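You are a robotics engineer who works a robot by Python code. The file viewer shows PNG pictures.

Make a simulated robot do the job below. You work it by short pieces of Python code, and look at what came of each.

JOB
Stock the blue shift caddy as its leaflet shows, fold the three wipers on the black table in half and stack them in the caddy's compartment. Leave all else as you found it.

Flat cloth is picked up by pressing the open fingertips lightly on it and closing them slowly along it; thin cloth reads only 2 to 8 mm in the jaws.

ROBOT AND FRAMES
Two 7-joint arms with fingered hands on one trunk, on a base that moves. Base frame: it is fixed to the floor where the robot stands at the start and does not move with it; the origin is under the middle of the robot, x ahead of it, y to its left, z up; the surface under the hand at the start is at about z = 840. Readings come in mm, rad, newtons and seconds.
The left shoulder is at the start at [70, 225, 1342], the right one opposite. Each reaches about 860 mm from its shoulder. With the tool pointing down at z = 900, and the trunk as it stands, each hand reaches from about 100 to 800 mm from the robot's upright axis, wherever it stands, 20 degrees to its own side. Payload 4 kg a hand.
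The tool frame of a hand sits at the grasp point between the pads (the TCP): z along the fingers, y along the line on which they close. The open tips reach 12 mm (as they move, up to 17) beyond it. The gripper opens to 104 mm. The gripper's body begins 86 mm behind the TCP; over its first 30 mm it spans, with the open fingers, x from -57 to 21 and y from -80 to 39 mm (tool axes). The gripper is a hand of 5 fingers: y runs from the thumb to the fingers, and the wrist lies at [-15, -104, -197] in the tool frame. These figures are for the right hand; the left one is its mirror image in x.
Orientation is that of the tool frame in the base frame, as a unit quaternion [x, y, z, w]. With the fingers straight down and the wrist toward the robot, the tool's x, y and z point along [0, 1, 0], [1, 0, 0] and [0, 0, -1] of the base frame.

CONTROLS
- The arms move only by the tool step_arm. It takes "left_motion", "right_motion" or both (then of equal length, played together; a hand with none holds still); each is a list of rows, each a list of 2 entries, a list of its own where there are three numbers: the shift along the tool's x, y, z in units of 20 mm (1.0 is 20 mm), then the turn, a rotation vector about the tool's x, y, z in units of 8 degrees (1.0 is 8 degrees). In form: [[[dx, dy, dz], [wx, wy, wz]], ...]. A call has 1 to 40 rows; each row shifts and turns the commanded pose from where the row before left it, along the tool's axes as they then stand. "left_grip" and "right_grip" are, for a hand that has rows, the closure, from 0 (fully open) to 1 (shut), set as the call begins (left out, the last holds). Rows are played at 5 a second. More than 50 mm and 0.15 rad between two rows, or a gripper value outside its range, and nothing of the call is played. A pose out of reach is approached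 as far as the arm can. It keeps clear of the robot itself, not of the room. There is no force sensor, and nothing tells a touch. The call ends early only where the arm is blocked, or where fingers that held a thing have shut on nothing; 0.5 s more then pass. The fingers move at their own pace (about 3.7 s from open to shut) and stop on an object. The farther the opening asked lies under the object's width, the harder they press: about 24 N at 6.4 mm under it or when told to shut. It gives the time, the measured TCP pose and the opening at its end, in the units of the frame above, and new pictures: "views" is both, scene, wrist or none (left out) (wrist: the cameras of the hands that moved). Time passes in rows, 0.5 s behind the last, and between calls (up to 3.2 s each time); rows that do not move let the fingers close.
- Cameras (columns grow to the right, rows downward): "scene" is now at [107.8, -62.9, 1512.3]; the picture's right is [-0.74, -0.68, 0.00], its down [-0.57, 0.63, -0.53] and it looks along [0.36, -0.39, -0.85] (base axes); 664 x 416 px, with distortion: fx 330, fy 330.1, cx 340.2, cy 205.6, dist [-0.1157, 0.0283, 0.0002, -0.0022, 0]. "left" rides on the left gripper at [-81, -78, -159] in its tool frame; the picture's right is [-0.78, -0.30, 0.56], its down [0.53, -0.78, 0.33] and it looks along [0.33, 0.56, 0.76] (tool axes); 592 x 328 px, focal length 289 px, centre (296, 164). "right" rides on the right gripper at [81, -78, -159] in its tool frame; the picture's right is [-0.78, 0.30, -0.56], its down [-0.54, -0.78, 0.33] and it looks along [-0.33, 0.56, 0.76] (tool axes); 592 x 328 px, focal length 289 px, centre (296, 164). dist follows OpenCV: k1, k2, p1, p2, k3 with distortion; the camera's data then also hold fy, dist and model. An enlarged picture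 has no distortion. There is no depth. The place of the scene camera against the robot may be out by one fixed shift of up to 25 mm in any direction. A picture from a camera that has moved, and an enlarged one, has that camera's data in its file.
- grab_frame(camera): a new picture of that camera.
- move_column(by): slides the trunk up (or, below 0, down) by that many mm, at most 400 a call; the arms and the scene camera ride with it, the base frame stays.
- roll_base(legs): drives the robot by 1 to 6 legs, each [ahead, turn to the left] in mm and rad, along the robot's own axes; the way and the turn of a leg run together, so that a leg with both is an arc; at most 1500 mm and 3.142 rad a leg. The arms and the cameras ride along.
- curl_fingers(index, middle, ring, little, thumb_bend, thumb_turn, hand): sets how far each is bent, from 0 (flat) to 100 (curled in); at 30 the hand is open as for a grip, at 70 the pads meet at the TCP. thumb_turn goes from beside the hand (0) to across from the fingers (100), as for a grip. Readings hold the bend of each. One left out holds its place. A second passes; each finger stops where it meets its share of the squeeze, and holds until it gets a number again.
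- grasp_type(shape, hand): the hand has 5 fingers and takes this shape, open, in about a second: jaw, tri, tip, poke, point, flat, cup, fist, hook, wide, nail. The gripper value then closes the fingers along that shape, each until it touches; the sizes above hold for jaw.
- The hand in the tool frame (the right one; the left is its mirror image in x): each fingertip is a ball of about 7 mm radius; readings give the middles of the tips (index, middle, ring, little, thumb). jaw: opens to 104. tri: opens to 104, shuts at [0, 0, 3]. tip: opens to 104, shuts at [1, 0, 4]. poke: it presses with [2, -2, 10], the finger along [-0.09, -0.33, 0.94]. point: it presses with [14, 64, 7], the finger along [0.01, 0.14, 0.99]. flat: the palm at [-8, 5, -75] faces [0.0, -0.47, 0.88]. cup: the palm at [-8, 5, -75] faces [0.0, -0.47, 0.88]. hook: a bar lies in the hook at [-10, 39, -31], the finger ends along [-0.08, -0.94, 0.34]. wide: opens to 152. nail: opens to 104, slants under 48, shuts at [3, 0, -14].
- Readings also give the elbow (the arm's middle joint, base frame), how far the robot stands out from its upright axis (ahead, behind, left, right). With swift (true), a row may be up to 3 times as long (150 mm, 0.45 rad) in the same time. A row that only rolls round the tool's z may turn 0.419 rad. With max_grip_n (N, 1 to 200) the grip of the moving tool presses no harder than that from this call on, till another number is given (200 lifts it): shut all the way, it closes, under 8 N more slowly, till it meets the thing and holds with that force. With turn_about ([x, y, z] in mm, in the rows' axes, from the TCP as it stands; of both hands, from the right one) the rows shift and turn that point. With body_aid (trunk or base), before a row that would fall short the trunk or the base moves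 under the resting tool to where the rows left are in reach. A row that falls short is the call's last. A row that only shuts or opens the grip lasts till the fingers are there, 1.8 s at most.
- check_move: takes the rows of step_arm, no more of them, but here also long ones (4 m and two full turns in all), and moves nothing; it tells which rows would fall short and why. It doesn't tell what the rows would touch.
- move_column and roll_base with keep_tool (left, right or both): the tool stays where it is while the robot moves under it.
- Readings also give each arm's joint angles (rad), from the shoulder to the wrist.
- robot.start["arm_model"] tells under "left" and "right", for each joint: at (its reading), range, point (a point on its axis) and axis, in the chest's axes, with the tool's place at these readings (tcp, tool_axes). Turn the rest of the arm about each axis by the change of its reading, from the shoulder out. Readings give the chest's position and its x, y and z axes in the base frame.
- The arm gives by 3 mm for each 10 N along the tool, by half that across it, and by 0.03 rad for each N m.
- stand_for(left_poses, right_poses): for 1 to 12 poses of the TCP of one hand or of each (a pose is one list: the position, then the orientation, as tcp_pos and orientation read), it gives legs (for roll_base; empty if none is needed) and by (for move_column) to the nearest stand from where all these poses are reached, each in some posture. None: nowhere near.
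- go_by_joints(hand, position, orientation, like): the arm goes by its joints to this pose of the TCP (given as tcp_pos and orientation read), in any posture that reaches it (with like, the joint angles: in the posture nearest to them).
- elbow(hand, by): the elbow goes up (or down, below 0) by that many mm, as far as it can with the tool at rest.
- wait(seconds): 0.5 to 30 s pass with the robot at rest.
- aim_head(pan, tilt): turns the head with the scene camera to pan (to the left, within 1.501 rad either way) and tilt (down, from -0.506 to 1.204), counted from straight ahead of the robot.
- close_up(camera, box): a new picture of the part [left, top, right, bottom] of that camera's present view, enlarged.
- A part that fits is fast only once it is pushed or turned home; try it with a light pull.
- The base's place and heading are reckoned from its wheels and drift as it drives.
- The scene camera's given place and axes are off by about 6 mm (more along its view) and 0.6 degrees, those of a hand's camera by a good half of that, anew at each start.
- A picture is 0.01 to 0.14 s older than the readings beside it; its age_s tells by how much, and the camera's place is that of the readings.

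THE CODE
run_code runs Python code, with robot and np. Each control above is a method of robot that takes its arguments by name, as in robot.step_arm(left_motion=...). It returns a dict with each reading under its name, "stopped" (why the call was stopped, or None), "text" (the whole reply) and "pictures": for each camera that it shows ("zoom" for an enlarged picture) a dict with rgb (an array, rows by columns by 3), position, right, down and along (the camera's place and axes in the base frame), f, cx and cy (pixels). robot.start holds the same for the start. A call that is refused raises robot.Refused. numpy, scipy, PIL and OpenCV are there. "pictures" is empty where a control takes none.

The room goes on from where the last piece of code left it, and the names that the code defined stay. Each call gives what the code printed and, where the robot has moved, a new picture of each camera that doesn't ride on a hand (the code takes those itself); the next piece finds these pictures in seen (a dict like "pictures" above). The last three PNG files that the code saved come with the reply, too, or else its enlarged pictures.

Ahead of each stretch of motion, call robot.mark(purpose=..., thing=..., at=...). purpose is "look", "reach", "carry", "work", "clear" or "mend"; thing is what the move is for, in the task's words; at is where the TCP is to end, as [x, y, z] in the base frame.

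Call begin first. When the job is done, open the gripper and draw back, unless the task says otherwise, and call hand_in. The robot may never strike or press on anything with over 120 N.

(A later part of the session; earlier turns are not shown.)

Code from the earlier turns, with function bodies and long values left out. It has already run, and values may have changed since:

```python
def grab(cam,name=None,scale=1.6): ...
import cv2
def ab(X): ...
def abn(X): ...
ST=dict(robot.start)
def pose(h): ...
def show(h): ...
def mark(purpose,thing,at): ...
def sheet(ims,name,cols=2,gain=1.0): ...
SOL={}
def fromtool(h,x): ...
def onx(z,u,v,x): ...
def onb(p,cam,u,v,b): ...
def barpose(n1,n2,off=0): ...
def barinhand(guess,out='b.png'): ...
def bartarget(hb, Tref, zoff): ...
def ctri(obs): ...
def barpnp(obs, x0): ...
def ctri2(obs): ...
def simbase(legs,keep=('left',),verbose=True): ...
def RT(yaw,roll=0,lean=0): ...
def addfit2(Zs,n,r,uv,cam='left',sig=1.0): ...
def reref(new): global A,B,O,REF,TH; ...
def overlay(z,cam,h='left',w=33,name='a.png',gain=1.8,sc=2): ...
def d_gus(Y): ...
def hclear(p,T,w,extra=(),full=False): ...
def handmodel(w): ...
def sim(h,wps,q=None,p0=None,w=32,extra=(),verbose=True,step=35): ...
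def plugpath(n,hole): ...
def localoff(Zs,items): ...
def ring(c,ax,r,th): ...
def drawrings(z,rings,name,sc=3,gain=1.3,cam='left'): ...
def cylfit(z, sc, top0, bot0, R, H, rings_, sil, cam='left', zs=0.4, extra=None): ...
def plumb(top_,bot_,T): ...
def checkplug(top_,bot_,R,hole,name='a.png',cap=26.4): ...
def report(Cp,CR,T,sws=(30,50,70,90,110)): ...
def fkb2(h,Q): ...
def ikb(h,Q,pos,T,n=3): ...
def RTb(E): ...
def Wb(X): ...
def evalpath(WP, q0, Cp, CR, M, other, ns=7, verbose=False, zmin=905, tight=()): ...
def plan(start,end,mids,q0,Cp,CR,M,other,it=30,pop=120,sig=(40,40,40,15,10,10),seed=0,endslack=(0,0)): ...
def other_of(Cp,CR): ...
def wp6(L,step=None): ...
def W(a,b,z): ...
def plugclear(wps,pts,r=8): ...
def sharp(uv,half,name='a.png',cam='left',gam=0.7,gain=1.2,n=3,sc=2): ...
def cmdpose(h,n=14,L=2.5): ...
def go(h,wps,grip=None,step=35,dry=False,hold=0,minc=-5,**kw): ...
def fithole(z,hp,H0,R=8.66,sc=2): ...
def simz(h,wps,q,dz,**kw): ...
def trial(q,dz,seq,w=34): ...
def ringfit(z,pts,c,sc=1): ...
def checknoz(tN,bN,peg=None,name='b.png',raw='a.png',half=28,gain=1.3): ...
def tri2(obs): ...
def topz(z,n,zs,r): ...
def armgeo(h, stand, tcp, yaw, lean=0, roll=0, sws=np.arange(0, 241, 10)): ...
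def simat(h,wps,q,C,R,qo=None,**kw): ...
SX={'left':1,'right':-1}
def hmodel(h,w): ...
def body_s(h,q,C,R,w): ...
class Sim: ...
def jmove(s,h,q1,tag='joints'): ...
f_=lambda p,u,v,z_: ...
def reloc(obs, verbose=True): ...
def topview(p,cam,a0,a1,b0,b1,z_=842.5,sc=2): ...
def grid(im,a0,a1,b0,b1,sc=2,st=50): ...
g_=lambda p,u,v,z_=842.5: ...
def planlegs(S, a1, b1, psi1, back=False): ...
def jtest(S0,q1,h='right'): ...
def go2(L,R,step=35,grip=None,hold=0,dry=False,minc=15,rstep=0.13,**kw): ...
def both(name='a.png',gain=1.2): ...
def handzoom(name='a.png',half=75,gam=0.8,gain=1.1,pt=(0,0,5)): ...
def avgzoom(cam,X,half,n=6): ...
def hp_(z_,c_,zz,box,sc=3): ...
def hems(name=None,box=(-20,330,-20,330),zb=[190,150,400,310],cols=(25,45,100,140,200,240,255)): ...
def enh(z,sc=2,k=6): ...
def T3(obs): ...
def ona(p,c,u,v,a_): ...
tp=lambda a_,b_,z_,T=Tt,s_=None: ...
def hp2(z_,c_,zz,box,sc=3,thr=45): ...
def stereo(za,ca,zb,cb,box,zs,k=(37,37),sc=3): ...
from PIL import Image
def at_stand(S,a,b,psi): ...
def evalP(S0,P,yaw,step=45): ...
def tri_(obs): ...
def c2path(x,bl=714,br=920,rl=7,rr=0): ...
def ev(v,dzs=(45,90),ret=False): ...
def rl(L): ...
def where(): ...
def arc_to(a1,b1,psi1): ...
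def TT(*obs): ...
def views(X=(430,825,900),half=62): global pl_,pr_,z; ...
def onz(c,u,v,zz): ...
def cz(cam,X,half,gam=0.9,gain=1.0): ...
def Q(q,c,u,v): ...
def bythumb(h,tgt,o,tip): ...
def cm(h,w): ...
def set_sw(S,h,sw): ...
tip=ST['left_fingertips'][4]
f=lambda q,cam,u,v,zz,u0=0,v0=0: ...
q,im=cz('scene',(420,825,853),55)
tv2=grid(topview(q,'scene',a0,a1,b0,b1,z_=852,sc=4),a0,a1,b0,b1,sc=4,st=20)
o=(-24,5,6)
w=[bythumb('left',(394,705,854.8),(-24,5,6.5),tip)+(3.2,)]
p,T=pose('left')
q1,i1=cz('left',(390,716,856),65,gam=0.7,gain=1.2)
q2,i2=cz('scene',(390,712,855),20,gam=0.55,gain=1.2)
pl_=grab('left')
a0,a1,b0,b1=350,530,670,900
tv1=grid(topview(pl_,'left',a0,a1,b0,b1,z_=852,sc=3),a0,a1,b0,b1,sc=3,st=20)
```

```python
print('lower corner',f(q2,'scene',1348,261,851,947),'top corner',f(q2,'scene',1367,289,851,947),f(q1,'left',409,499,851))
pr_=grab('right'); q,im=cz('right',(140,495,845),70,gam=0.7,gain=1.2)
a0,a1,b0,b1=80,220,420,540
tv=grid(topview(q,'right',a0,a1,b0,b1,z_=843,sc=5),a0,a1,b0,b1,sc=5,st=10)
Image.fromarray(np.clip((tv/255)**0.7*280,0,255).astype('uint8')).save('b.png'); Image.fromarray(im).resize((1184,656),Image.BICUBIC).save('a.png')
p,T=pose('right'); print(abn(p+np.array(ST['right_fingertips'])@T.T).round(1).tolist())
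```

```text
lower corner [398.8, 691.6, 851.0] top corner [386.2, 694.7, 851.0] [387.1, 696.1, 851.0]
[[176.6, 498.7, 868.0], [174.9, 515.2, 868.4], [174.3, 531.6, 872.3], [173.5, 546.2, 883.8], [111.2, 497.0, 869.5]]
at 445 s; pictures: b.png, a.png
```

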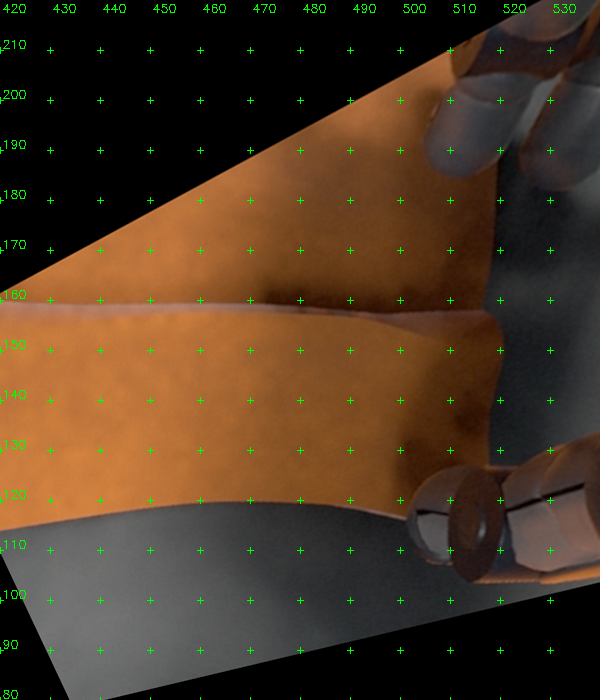

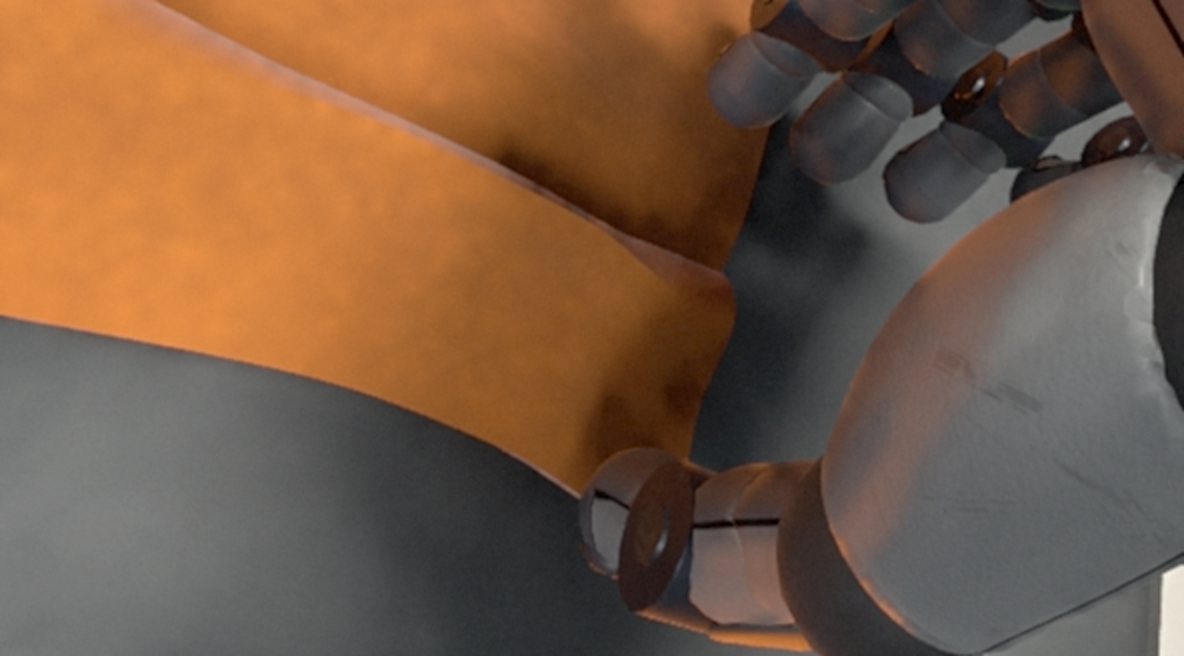

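```python
print({k:ab(v).round(1).tolist() for k,v in SOL['P'].items() if k[0]=='o'})
mark('mend','orange wiper',W(154,501,850.3))
L=[bythumb('left',(393,706,866),(-24,5,6.5),tip)+(6,),bythumb('left',(388,704,898),(-24,5,7),tip)+(16,),(W(428,700,935),RT(-24,5,8),16)]
R=wp6([[153,501,866,-7,0,0.3],[154.5,501,857,-7,0,0.3],[154.5,501,850.3,-7,0,0.3]])
r=go2(L,R,minc=20)
q,im=cz('right',(150,495,845),80,gam=0.7,gain=1.2); q1,i1=cz('left',(420,760,855),130,gam=0.9,gain=1.1)
sheet([cv2.resize(i,(947,525),interpolation=cv2.INTER_CUBIC) for i in (i1,im)],'a.png',cols=2)
p,T=pose('right'); print(abn(p+np.array(ST['right_fingertips'])@T.T).round(1).tolist())
```

```text
{'o2': [266.7, 559.9, 842.0], 'oNL': [34.2, 288.8, 842.5], 'oFL': [286.1, 309.0, 842.5], 'oNR': [16.4, 537.0, 842.5]}
8 rows; predicted {'left': ([73, 82, 107, 160, 31, 15, 98], 70, [0.87, 0.18, -1.47, 1.09, 0.21, -0.72, 1.26]), 'right': ([65, 264, 107, 19, 42, 49, 32], 34, [0.38, 0.02, -1.63, 1.39, -0.28, -1.33, 1.61])} err 0
left [427.6, 699.0, 934.0] w 90.6 sw 71 [0.87, 0.18, -1.48, 1.09, 0.21, -0.72, 1.27] meas-cmd [-0.1, 1.0, -1.0] [[-6.0, 52.3, 3.6], [11.0, 53.0, 4.6], [28.3, 53.0, -0.1], [42.0, 52.9, -16.8], [0.3, -53.8, 3.2]]
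right [154.4, 501.0, 852.3] w 48.3 sw 35 [0.39, 0.02, -1.64, 1.4, -0.27, -1.33, 1.61] meas-cmd [-0.1, -0.0, 2.0] [[5.7, 31.5, 4.3], [-10.9, 31.7, 3.9], [-27.3, 33.1, 0.0], [-41.9, 34.0, -11.5], [-0.4, -33.7, 2.8]]
[[186.4, 499.1, 848.0], [184.6, 515.6, 848.4], [184.0, 532.1, 852.3], [183.2, 546.7, 863.8], [120.9, 497.4, 849.5]]
at 447 s; pictures: scene, a.png
```

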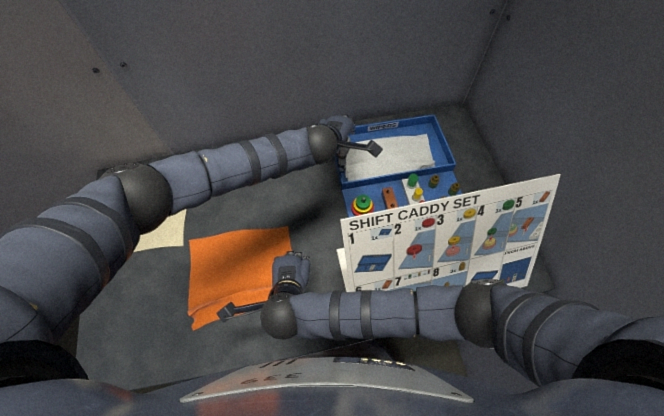

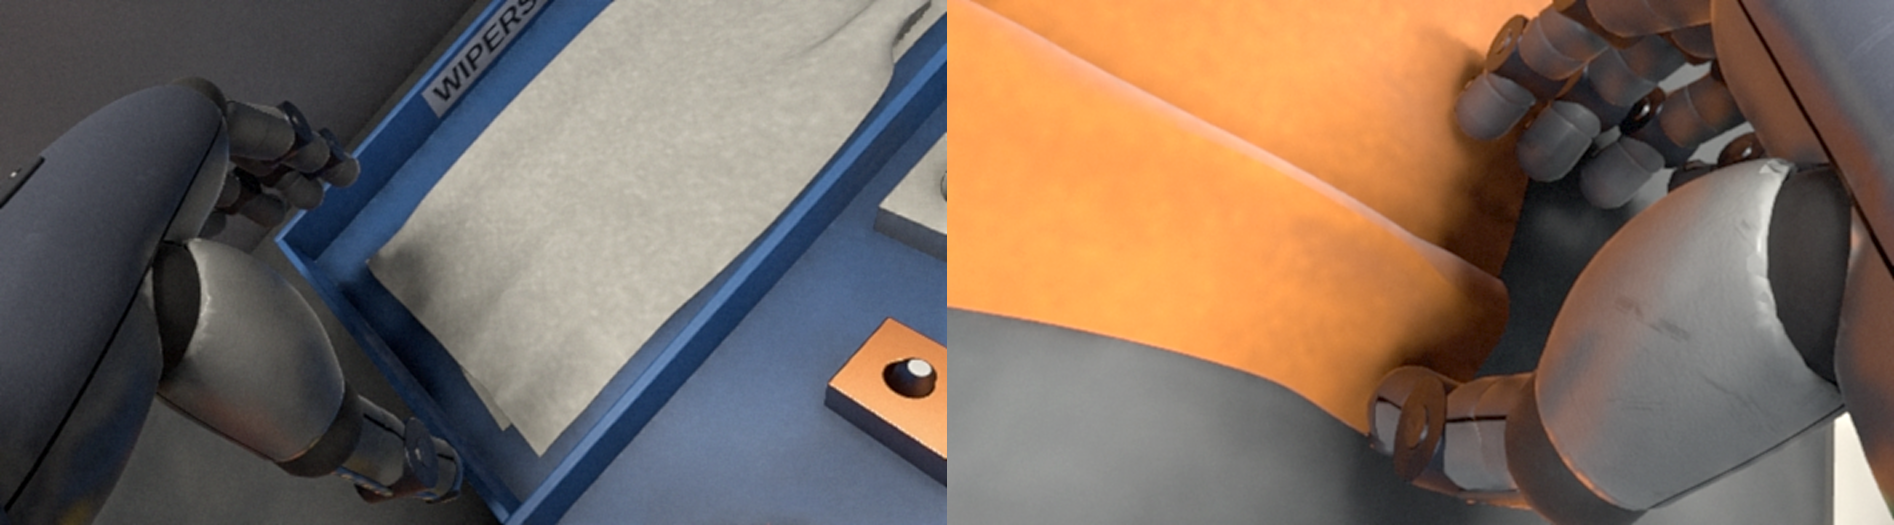

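```python
L=wp6([[400,530,975,-20,5,6],[300,335,945,-13,3,3],[225,282,905,-9,2,1],[192,284,880,-7,1,0.3]])
R=wp6([[154.5,501,850.2,-7,0,0.3]]*4)
r=go2(L,R,minc=20,left_grip=1-50/104,right_grip=0.0)
views((190,390,850),half=110)
p,T=pose('right'); print(abn(p+np.array(ST['right_fingertips'])@T.T).round(1).tolist())
```

```text
18 rows; predicted {'left': ([96, 100, 16, 117, 55, 27, 87], 129, [0.23, 1.21, -1.47, 1.93, -0.46, -0.81, 1.97]), 'right': ([64, 268, 16, 20, 42, 49, 37], 35, [0.38, 0.02, -1.64, 1.39, -0.28, -1.33, 1.61])} err 0
left [191.1, 283.0, 878.5] w 49.8 sw 130 [0.22, 1.21, -1.46, 1.92, -0.47, -0.8, 1.98] meas-cmd [-0.5, 1.3, -1.5] [[-5.8, 31.8, 3.8], [10.8, 32.6, 3.5], [28.1, 33.0, -0.2], [41.9, 34.9, -12.1], [0.4, -33.5, 3.0]]
right [154.2, 501.0, 851.1] w 95.4 sw 35 [0.39, 0.02, -1.64, 1.4, -0.27, -1.33, 1.61] meas-cmd [-0.3, 0.1, 0.9] [[5.7, 58.6, 2.2], [-11.3, 58.8, 4.5], [-27.7, 59.6, -0.8], [-42.6, 55.3, -17.9], [0.1, -59.0, 0.8]]
[[213.1, 502.3, 849.0], [211.2, 519.2, 846.7], [210.1, 535.6, 852.0], [204.0, 549.9, 869.1], [95.6, 493.9, 850.2]]
at 455 s; pictures: scene, c.png, b.png
```

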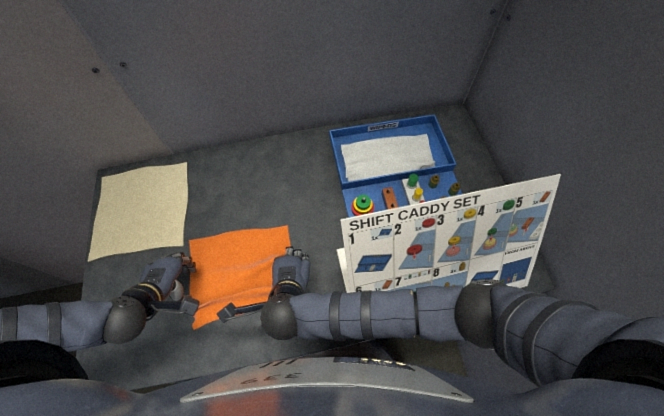

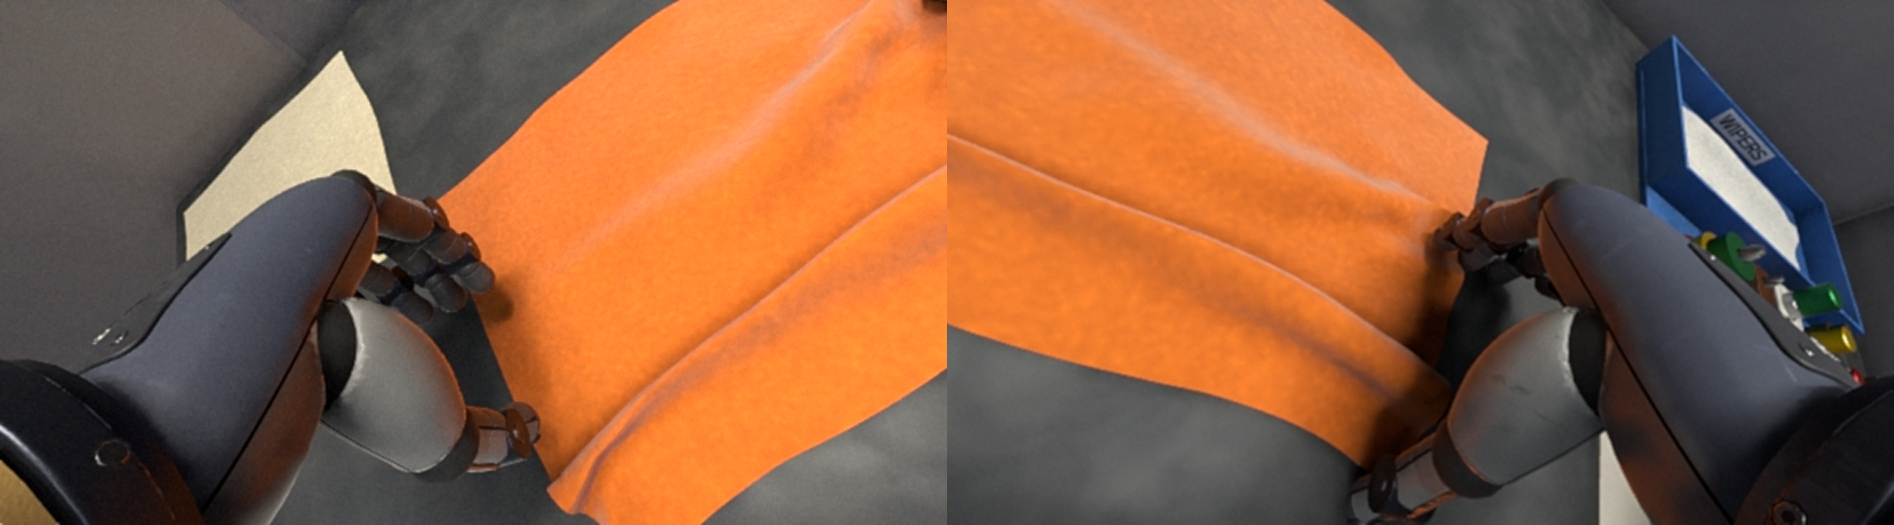

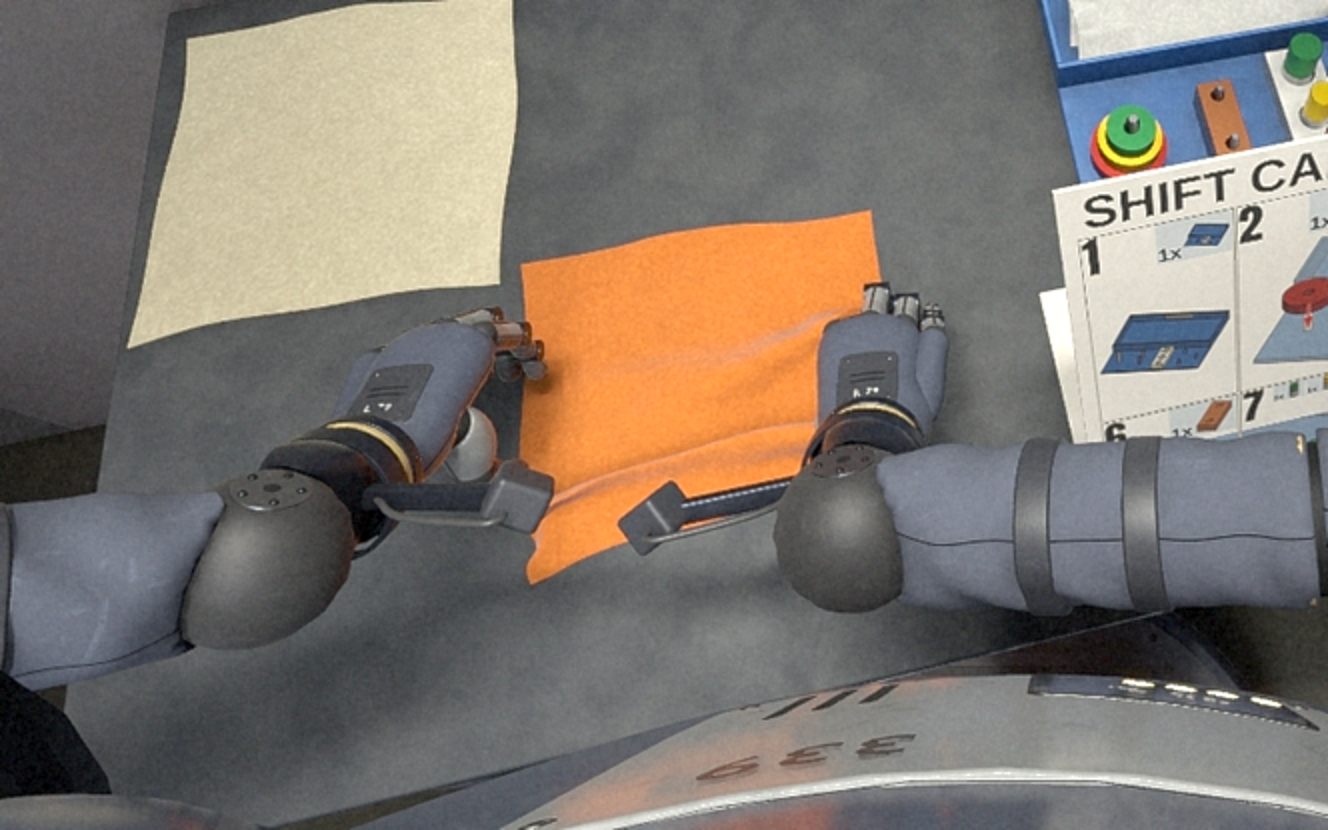

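```python
qb=q; qa,ia=cz('right',(150,495,845),80,gam=0.7,gain=1.2)
qc,ic=cz('right',(215,480,848),80,gam=0.7,gain=1.2)
qd,id_=cz('left',(215,470,848),60,gam=0.8,gain=1.1)
a0,a1,b0,b1=90,260,400,530
def hp(t):
    g=t.astype('float32').sum(2); g=g/(cv2.GaussianBlur(g,(0,0),14)+1); g=cv2.GaussianBlur(g,(0,0),2); return np.clip(128+(g-1)*5000,0,255).astype('uint8')
tb=topview(qb,'right',a0,a1,b0,b1,z_=843,sc=4); ta=topview(qa,'right',a0,a1,b0,b1,z_=843,sc=4); tc=topview(qc,'right',a0,a1,b0,b1,z_=843,sc=4)
sheet([grid(cv2.cvtColor(hp(t),cv2.COLOR_GRAY2RGB),a0,a1,b0,b1,sc=4,st=20) for t in (tb,ta,tc)],'b.png',cols=3)
sheet([cv2.resize(i,(947,525),interpolation=cv2.INTER_CUBIC) for i in (ia,ic,id_)],'a.png',cols=2)
```

```text
at 462 s; pictures: b.png, a.png
```

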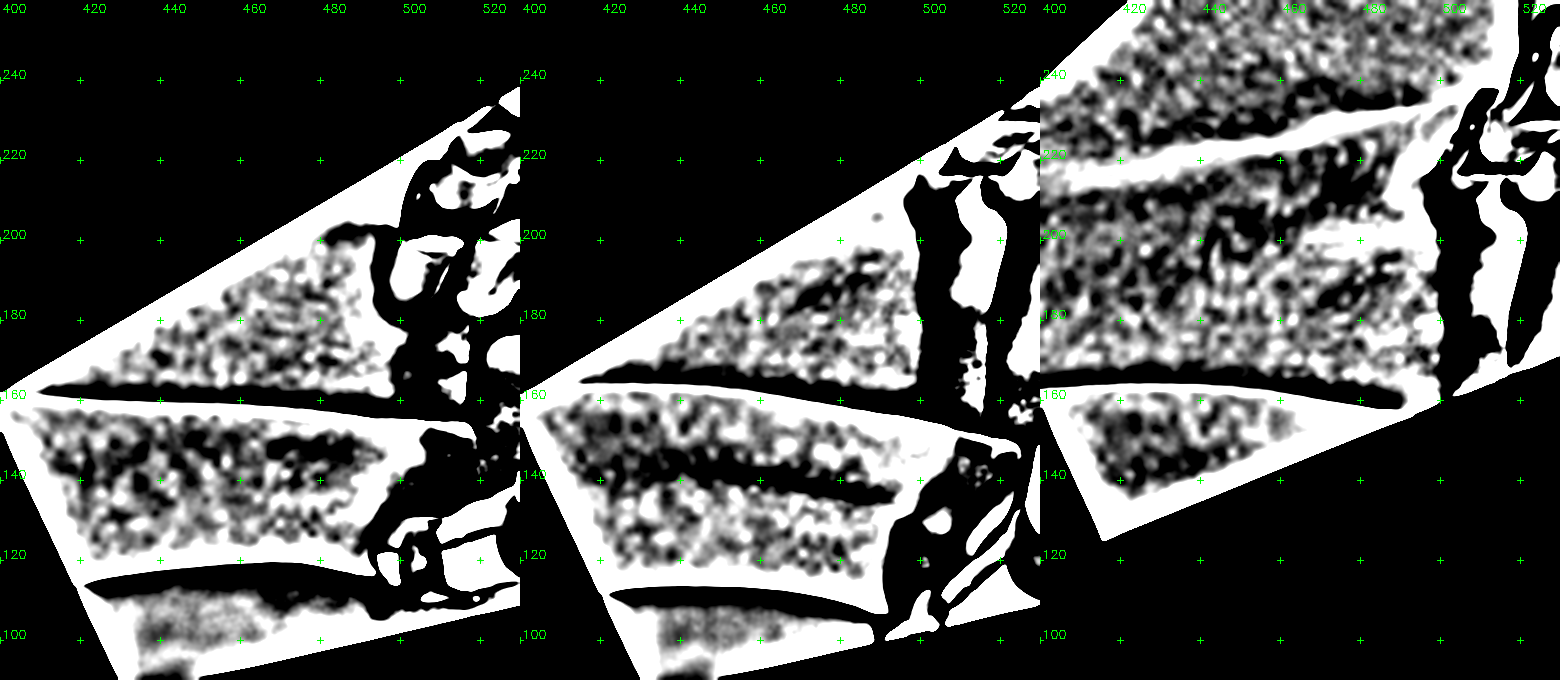

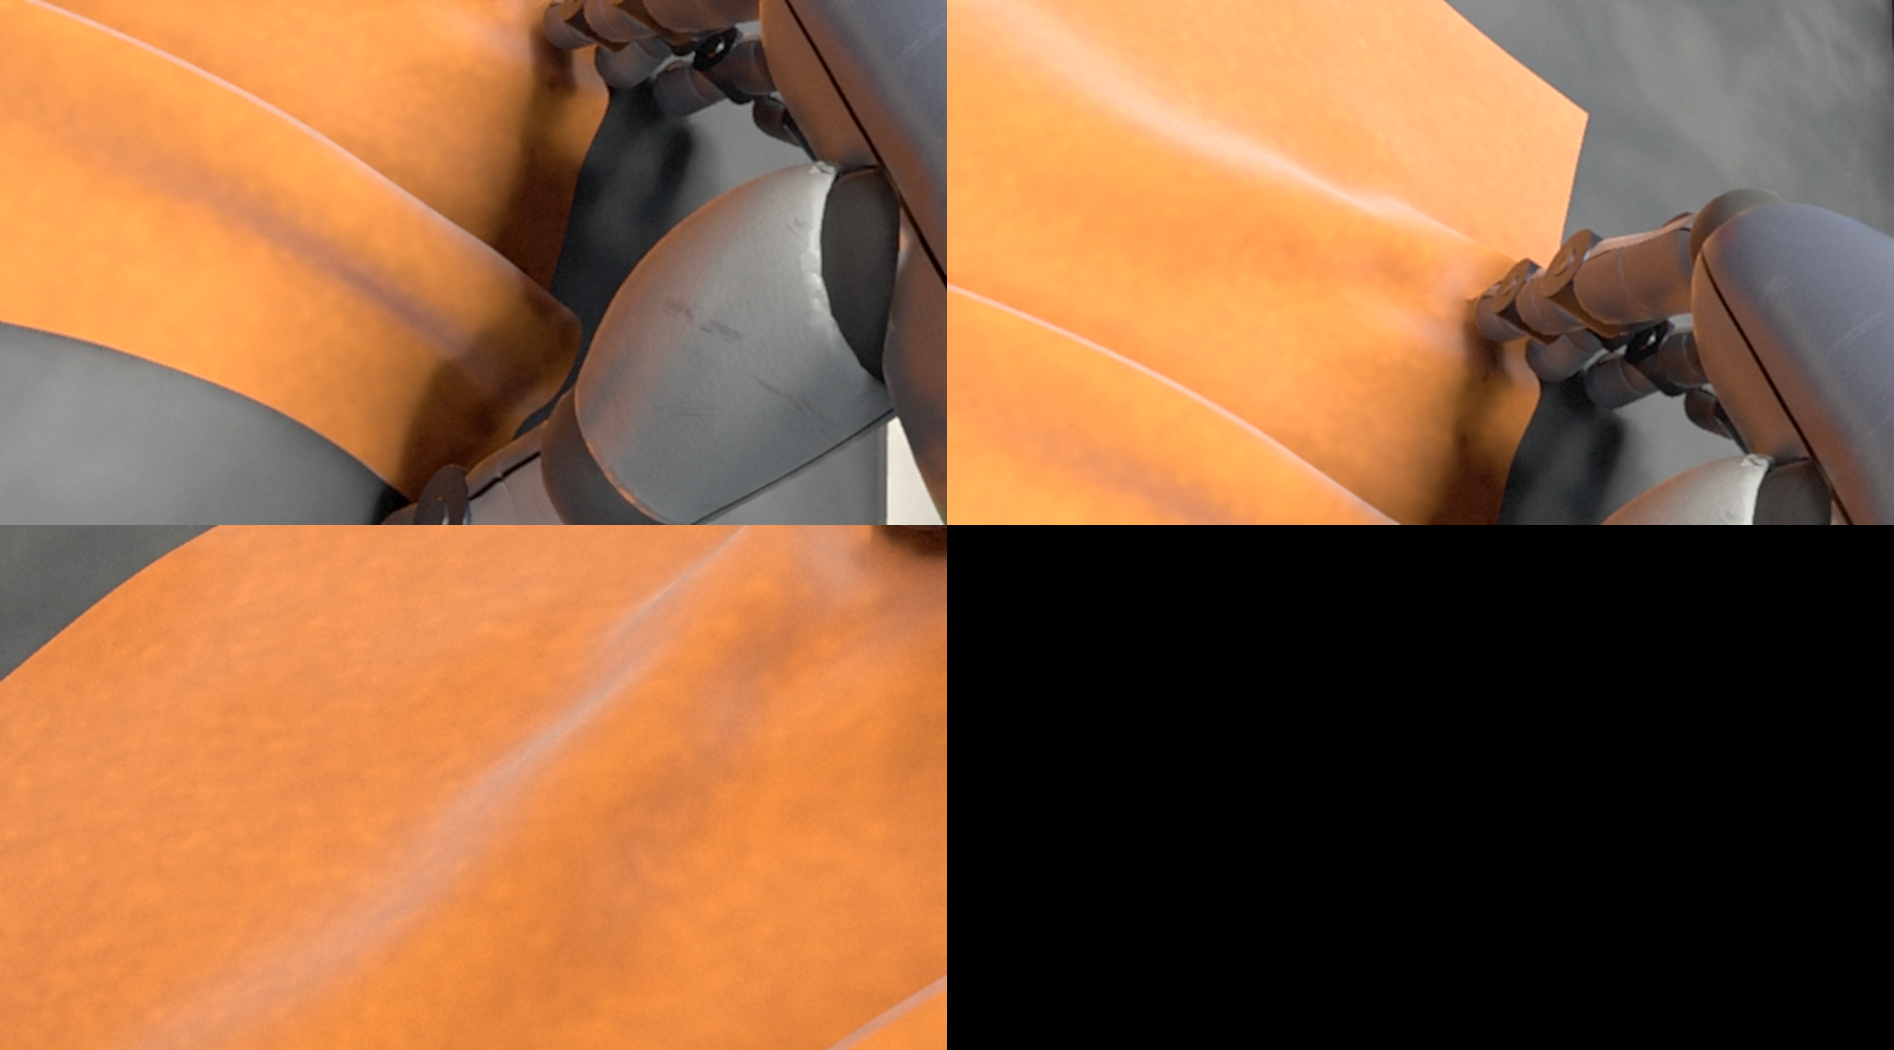

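```python
def hp2(t,s=8):
    g=t.astype('float32').sum(2)+1; g=np.log(g); return cv2.GaussianBlur(g,(0,0),1.5)-cv2.GaussianBlur(g,(0,0),s)
Hb,Hc,Ha=hp2(tb,6),hp2(tc,6),hp2(ta,6)
def match(Hb,Hc,aa0,aa1,bb0,bb1,sc=4,da=(-30,35),db=(-12,12)):
    r0,r1,c0,c1=int((a1-aa1)*sc),int((a1-aa0)*sc),int((bb0-b0)*sc),int((bb1-b0)*sc)
    t=np.clip(Hb[r0:r1,c0:c1],-.02,.02); M=cv2.matchTemplate(np.clip(Hc,-.02,.02),t,cv2.TM_CCOEFF_NORMED)
    rr,cc=np.mgrid[:M.shape[0],:M.shape[1]]; DA=(r0-rr)/sc; DB=(cc-c0)/sc; M[(DA<da[0])|(DA>da[1])|(DB<db[0])|(DB>db[1])]=-1
    out=[]
    for k in range(3):
        i=np.unravel_index(M.argmax(),M.shape); out.append((float(DA[i]),float(DB[i]),round(float(M[i]),2))); M[max(0,i[0]-10):i[0]+10,max(0,i[1]-10):i[1]+10]=-1
    return out
for box in [(166,182,470,490),(166,180,450,470),(176,192,472,490),(165,175,435,460)]: print(box,match(Hb,Hc,*box))
for box in [(124,138,465,488),(124,140,435,460)]: print(box,match(Hb,Ha,*box))
print(ST['right_fingertips'],ST['right_gripper_width'])
```

```text
(166, 182, 470, 490) [(-8.25, 1.0, 0.32), (24.75, -10.75, 0.29), (3.5, 10.75, 0.29)]
(166, 180, 450, 470) [(15.5, 3.0, 0.44), (30.25, 3.5, 0.32), (-0.5, -9.75, 0.3)]
(176, 192, 472, 490) [(18.75, 1.75, 0.33), (27.5, 5.5, 0.32), (-6.25, 1.25, 0.28)]
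(165, 175, 435, 460) [(11.75, 3.0, 0.61), (22.75, -10.75, 0.38), (21.25, -5.25, 0.36)]
(124, 138, 465, 488) [(-8.25, 0.75, 0.65), (10.75, 7.0, 0.31), (11.0, 0.75, 0.26)]
(124, 140, 435, 460) [(-4.5, 1.0, 0.65), (28.25, 12.0, 0.23), (-6.25, -7.5, 0.23)]
[[5.7, 58.6, 2.2], [-11.3, 58.8, 4.5], [-27.7, 59.6, -0.8], [-42.6, 55.3, -17.9], [0.1, -59.0, 0.8]] 95.4
at 462 s; pictures: none, as the robot has not moved
```

```python
r=go('right',wp6([[154.5,501,868,-7,0,0.3]],step=9),minc=20)
mark('reach','orange wiper',W(195,499,858))
L=wp6([[190,285,872,-6,0.5,0.3],[189,286,864,-6,0.5,0.3]],step=3)
R=wp6([[185,500,872,-8,0,0.3],[195,499,866,-8,0,0.3]],step=8)
r=go2(L,R,minc=20,left_grip=1-50/104,right_grip=1-47/104,hold=3)
views((190,390,850),half=110)
for h in SX: p,T=pose(h); print(abn(p+np.array(ST[h+'_fingertips'])@T.T).round(1).tolist())
show('right')
```

```text
predict right 2 rows; leaflet (62, 'fore') wall (257, 'upper') err 0 elbow [ -27.  797. 1133.] [0.4, 0.04, -1.63, 1.46, -0.26, -1.38, 1.59]
right abz [153.  501.1 868.3] yaw -6.8 tilt 0.1 w 95.4 q [0.39, 0.04, -1.63, 1.46, -0.26, -1.38, 1.58] ((66, 'fore'), (257, 'upper'), array([ -28.,  797., 1133.])) chest z 1438.5
meas-cmd [-1.4, 0.4, 0.3]
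18 rows; predicted {'left': ([245, 344, 1, 113, 60, 30, 87], 128, [0.21, 1.17, -1.47, 1.88, -0.47, -0.83, 1.98]), 'right': ([46, 267, 1, 30, 39, 49, 33], 38, [0.44, -0.01, -1.58, 1.35, -0.22, -1.32, 1.56])} err 0
left [187.6, 285.2, 862.8] w 49.8 sw 129 [0.2, 1.17, -1.46, 1.88, -0.48, -0.82, 1.99] meas-cmd [-1.0, 1.2, -1.2] [[-5.8, 31.8, 3.8], [10.8, 32.6, 3.5], [28.1, 33.0, -0.2], [41.9, 34.9, -12.1], [0.4, -33.5, 3.0]]
right [193.5, 499.1, 865.7] w 46.2 sw 38 [0.44, -0.01, -1.59, 1.35, -0.21, -1.32, 1.56] meas-cmd [-1.4, 0.4, -0.3] [[5.6, 29.7, 4.6], [-10.8, 31.5, 4.8], [-27.6, 31.0, 0.3], [-42.5, 32.3, -11.8], [-0.3, -31.2, 3.3]]
[[218.7, 294.3, 859.3], [221.2, 277.9, 859.4], [223.4, 260.7, 862.9], [226.7, 247.0, 874.7], [154.4, 281.3, 859.6]]
[[223.7, 497.6, 861.1], [223.3, 514.1, 860.9], [220.5, 530.7, 865.4], [219.8, 545.6, 877.5], [162.6, 495.2, 862.4]]
right abz [193.5 499.1 865.7] yaw -7.7 tilt 0.1 w 46.2 q [0.44, -0.01, -1.59, 1.35, -0.21, -1.32, 1.56] ((41, 'fore'), (270, 'upper'), array([  -9.,  784., 1140.])) chest z 1438.4
at 469 s; pictures: scene, c.png, b.png
```

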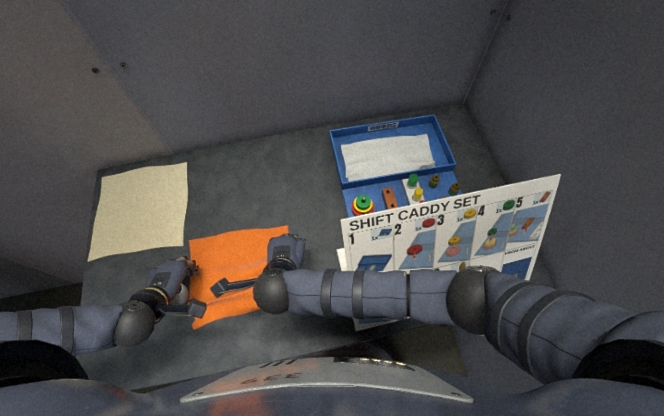

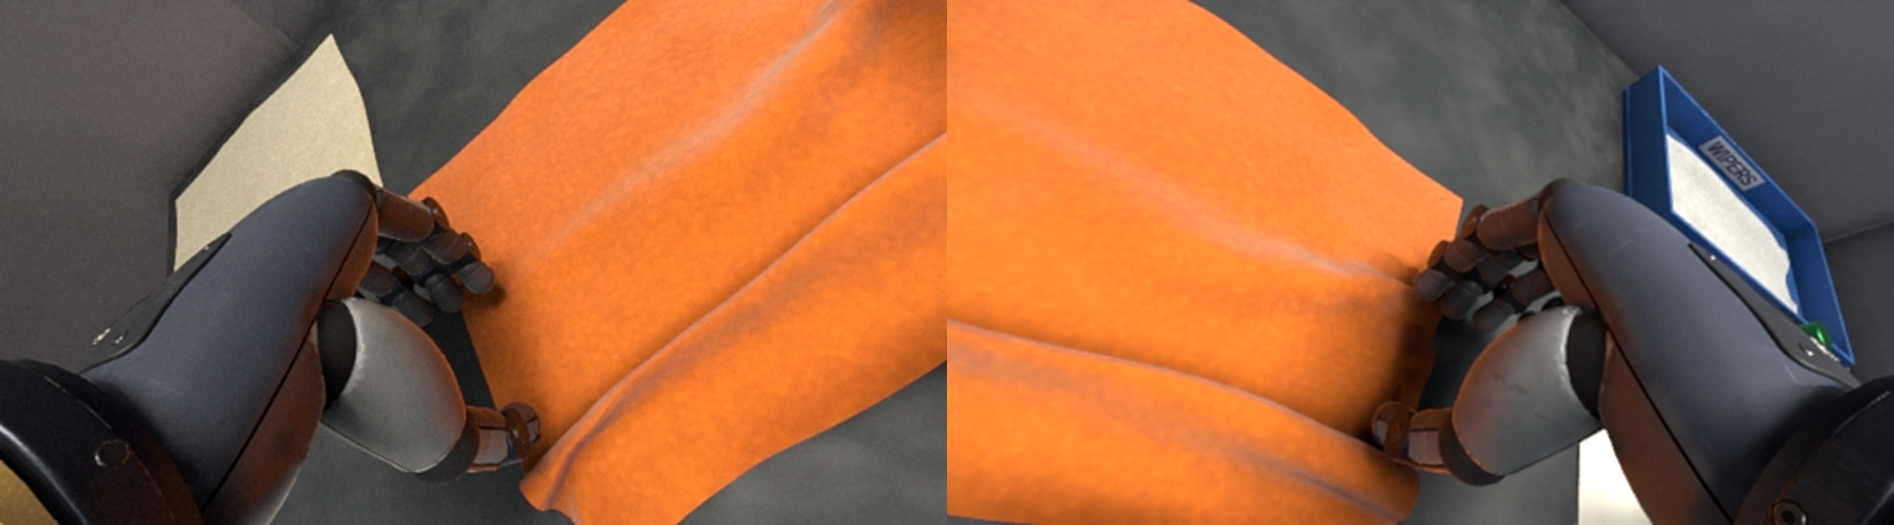

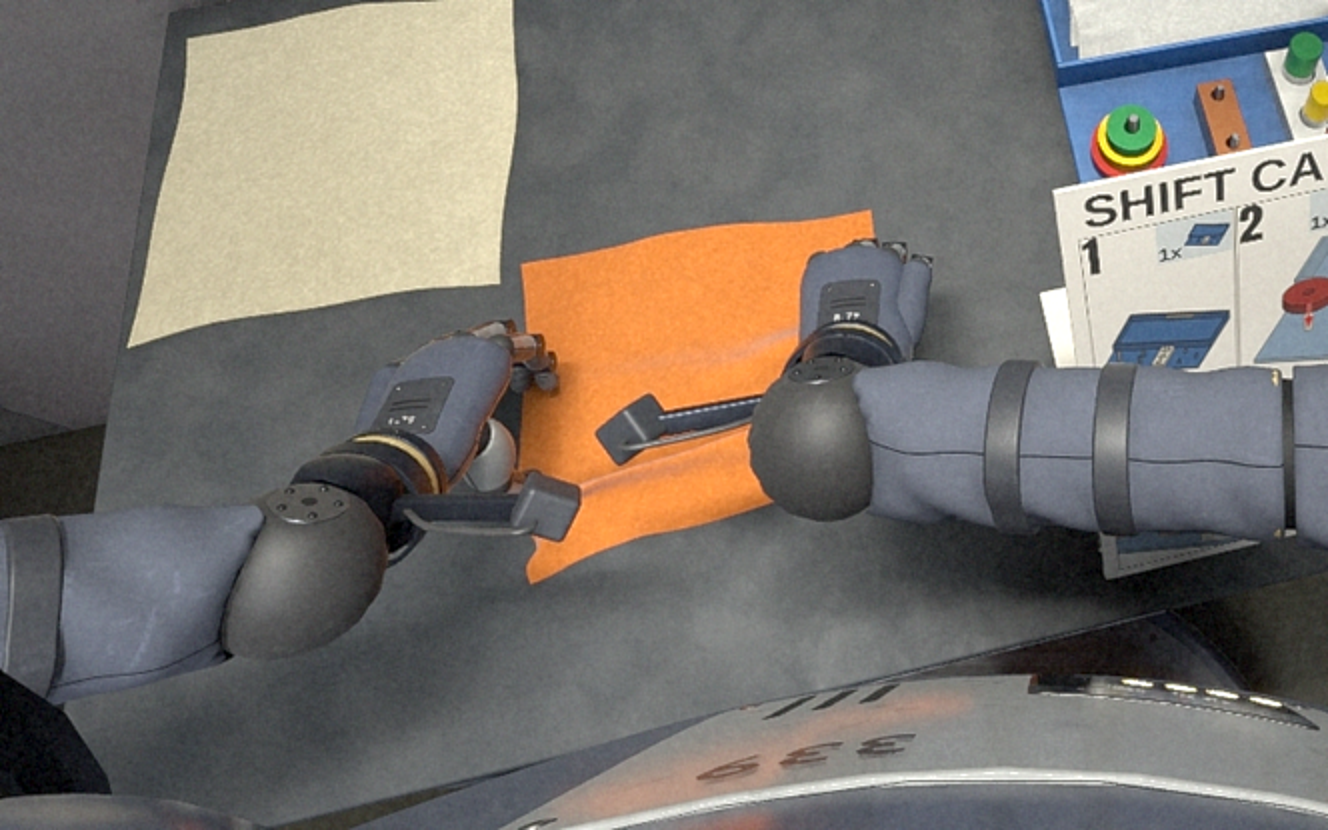

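```python
qe,ie=cz('right',(190,470,845),100,gam=0.7,gain=1.2)
te=topview(qe,'right',a0,a1,b0,b1,z_=843,sc=4); He=hp2(te,6)
for box in [(166,182,470,490),(166,180,450,470),(176,192,472,490),(165,175,435,460)]: print(box,match(Hb,He,*box,da=(0,35),db=(-4,8)))
for box in [(175,195,470,492),(185,205,450,475)]: print('since lift',box,match(Hc,He,*box,da=(-12,12),db=(-6,6)))
A0,A1,B0,B1=80,330,250,540
ims=[grid(topview(pl_,'left',A0,A1,B0,B1,sc=3),A0,A1,B0,B1,sc=3,st=20),grid(topview(pr_,'right',A0,A1,B0,B1,sc=3),A0,A1,B0,B1,sc=3,st=20)]
sheet([np.clip((i/255)**0.75*270,0,255).astype('uint8') for i in ims],'a.png',cols=2)
handzoom('b.png',half=70,pt=(0,0,20))
```

```text
(166, 182, 470, 490) [(20.5, 1.5, 0.27), (3.0, 6.0, 0.22), (25.0, -2.0, 0.21)]
(166, 180, 450, 470) [(15.5, 2.25, 0.58), (28.75, 3.0, 0.31), (12.0, -2.0, 0.28)]
(176, 192, 472, 490) [(18.25, 1.25, 0.37), (27.5, 5.25, 0.29), (23.25, 3.0, 0.28)]
(165, 175, 435, 460) [(12.75, 2.5, 0.6), (20.0, 1.25, 0.31), (5.25, 4.5, 0.29)]
since lift (175, 195, 470, 492) [(0.0, -0.75, 0.66), (-10.0, -3.75, 0.31), (4.0, 3.25, 0.24)]
since lift (185, 205, 450, 475) [(-0.5, -0.75, 0.73), (-7.0, 6.0, 0.25), (3.75, 3.25, 0.22)]
at 469 s; pictures: a.png, b.png
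```

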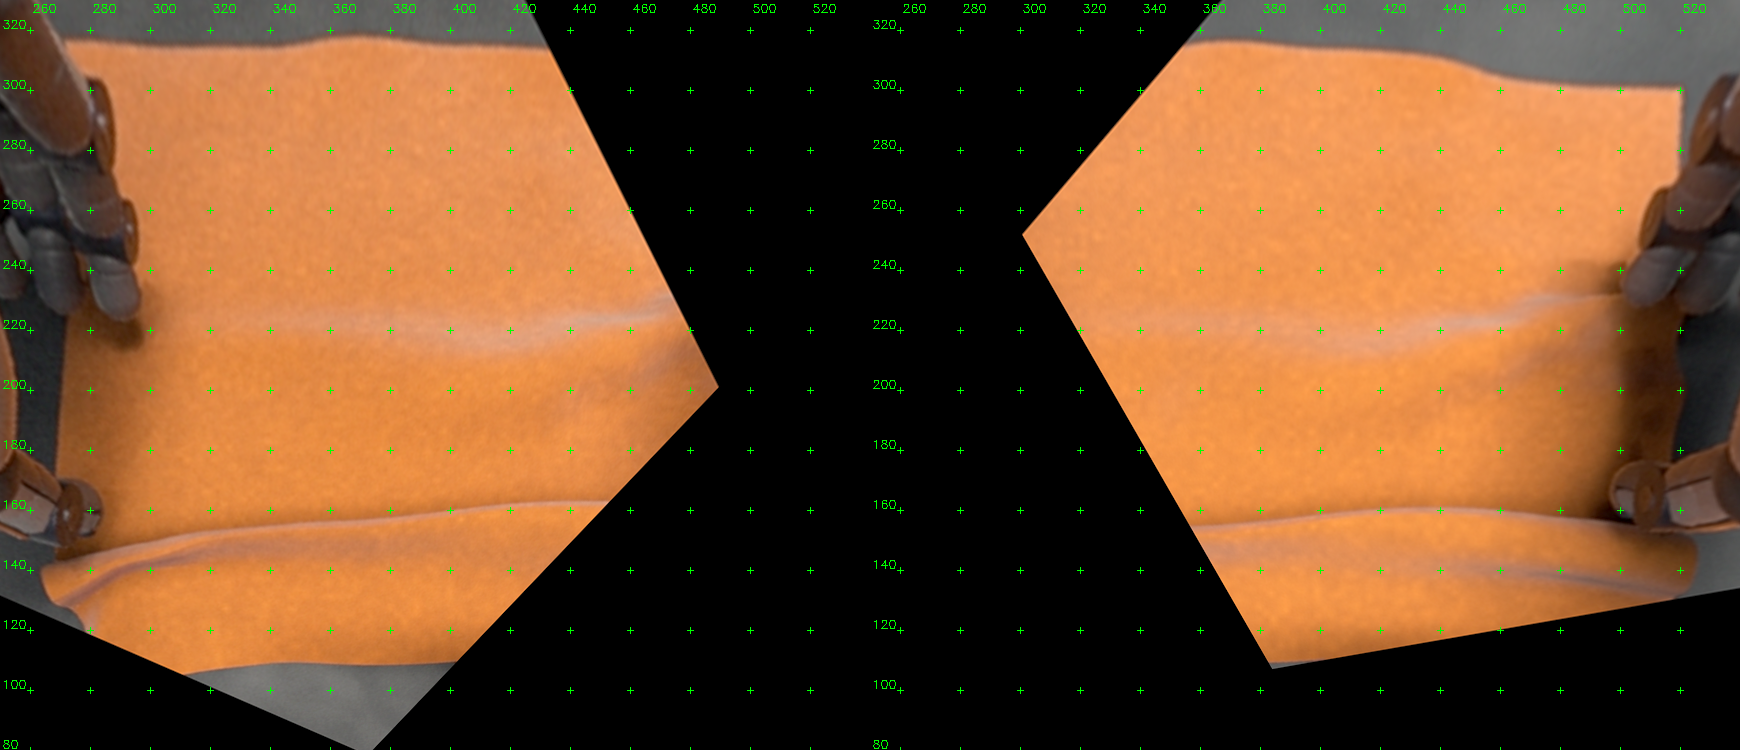

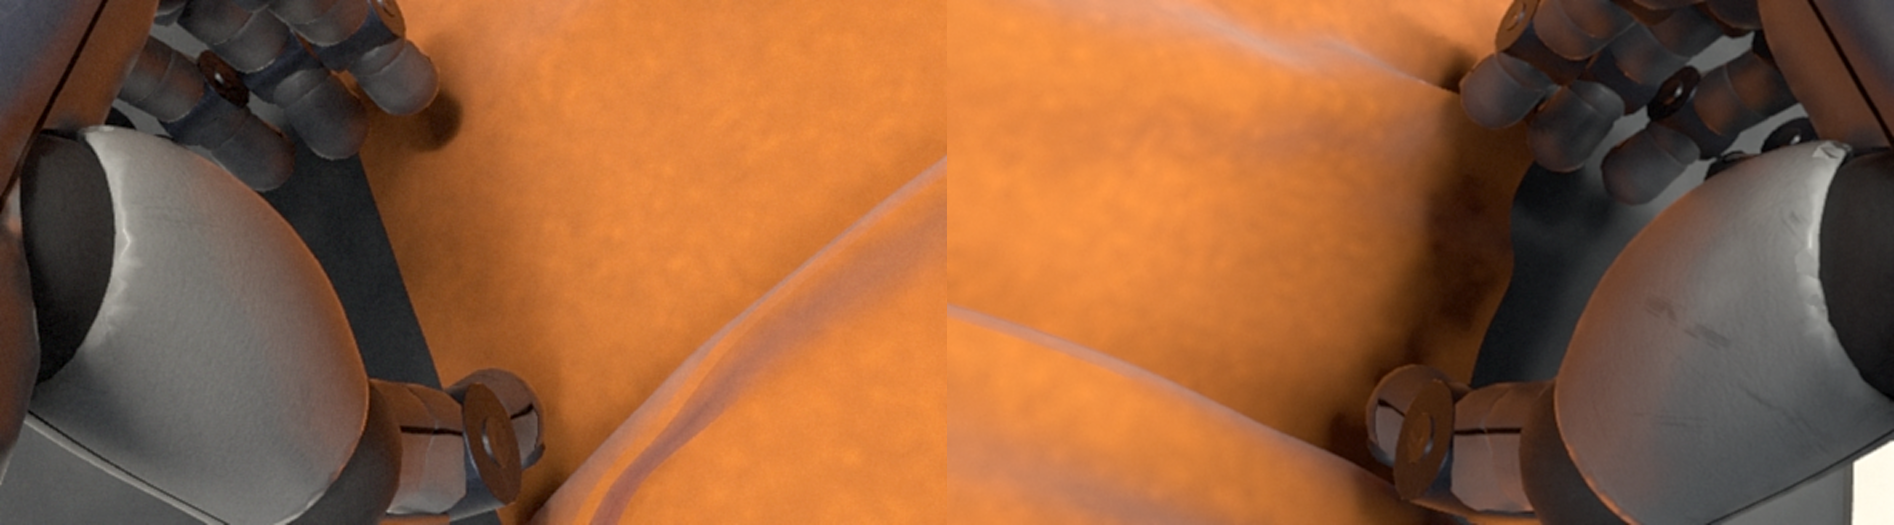

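```python
oL=(-6,0.3,-0.4); oR=(-8,0,0.5)
r=go2(wp6([[191.5,286.5,857.5,*oL]]),wp6([[195,499,857,*oR]],step=6),minc=20)
r=go2(wp6([[191.5,286.5,850.0,*oL]]),wp6([[195,499,850.1,*oR]]),minc=20,grip=1.0,hold=15,max_grip_n=7.5)
handzoom('a.png')
views((190,390,850),half=110)
```

```text
1 rows; predicted {'left': ([243, 343, 1, 116, 66, 31, 89], 127, [0.22, 1.15, -1.46, 1.86, -0.45, -0.81, 1.96]), 'right': ([43, 279, 1, 39, 38, 47, 41], 38, [0.44, -0.02, -1.59, 1.31, -0.23, -1.29, 1.58])} err 0
left [190.4, 285.9, 856.3] w 49.8 sw 127 [0.22, 1.15, -1.46, 1.85, -0.45, -0.8, 1.97] meas-cmd [-0.8, 1.0, -1.2] [[-5.8, 31.8, 3.8], [10.8, 32.6, 3.5], [28.1, 33.0, -0.2], [41.9, 34.9, -12.1], [0.4, -33.5, 3.0]]
right [194.0, 499.2, 856.1] w 46.2 sw 38 [0.43, -0.02, -1.59, 1.31, -0.23, -1.29, 1.57] meas-cmd [-1.0, 0.2, -0.9] [[5.6, 29.7, 4.6], [-10.8, 31.5, 4.8], [-27.6, 31.0, 0.3], [-42.5, 32.3, -11.8], [-0.3, -31.2, 3.3]]
16 rows; predicted {'left': ([242, 355, 1, 115, 68, 31, 89], 127, [0.21, 1.13, -1.46, 1.83, -0.46, -0.81, 1.97]), 'right': ([42, 281, 1, 37, 38, 46, 43], 38, [0.43, -0.03, -1.59, 1.29, -0.24, -1.27, 1.59])} err 0
left [192.5, 286.1, 852.6] w 16.5 sw 128 [0.24, 1.14, -1.49, 1.83, -0.48, -0.81, 2.0] meas-cmd [1.1, 0.1, 2.6] [[-6.0, 27.3, 3.5], [10.7, 28.9, 3.9], [28.4, 0.2, 0.2], [43.1, 2.0, -11.3], [0.5, -0.7, 3.0]]
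right [194.8, 498.9, 851.3] w 9.9 sw 38 [0.43, -0.03, -1.59, 1.29, -0.24, -1.27, 1.58] meas-cmd [-0.1, 0.2, 1.2] [[5.8, 17.0, 1.9], [-10.9, 1.7, 3.3], [-28.4, 6.0, -0.4], [-41.9, 7.4, -11.3], [1.8, -6.0, 1.2]]
at 473 s; pictures: scene, a.png, c.png, b.png
```

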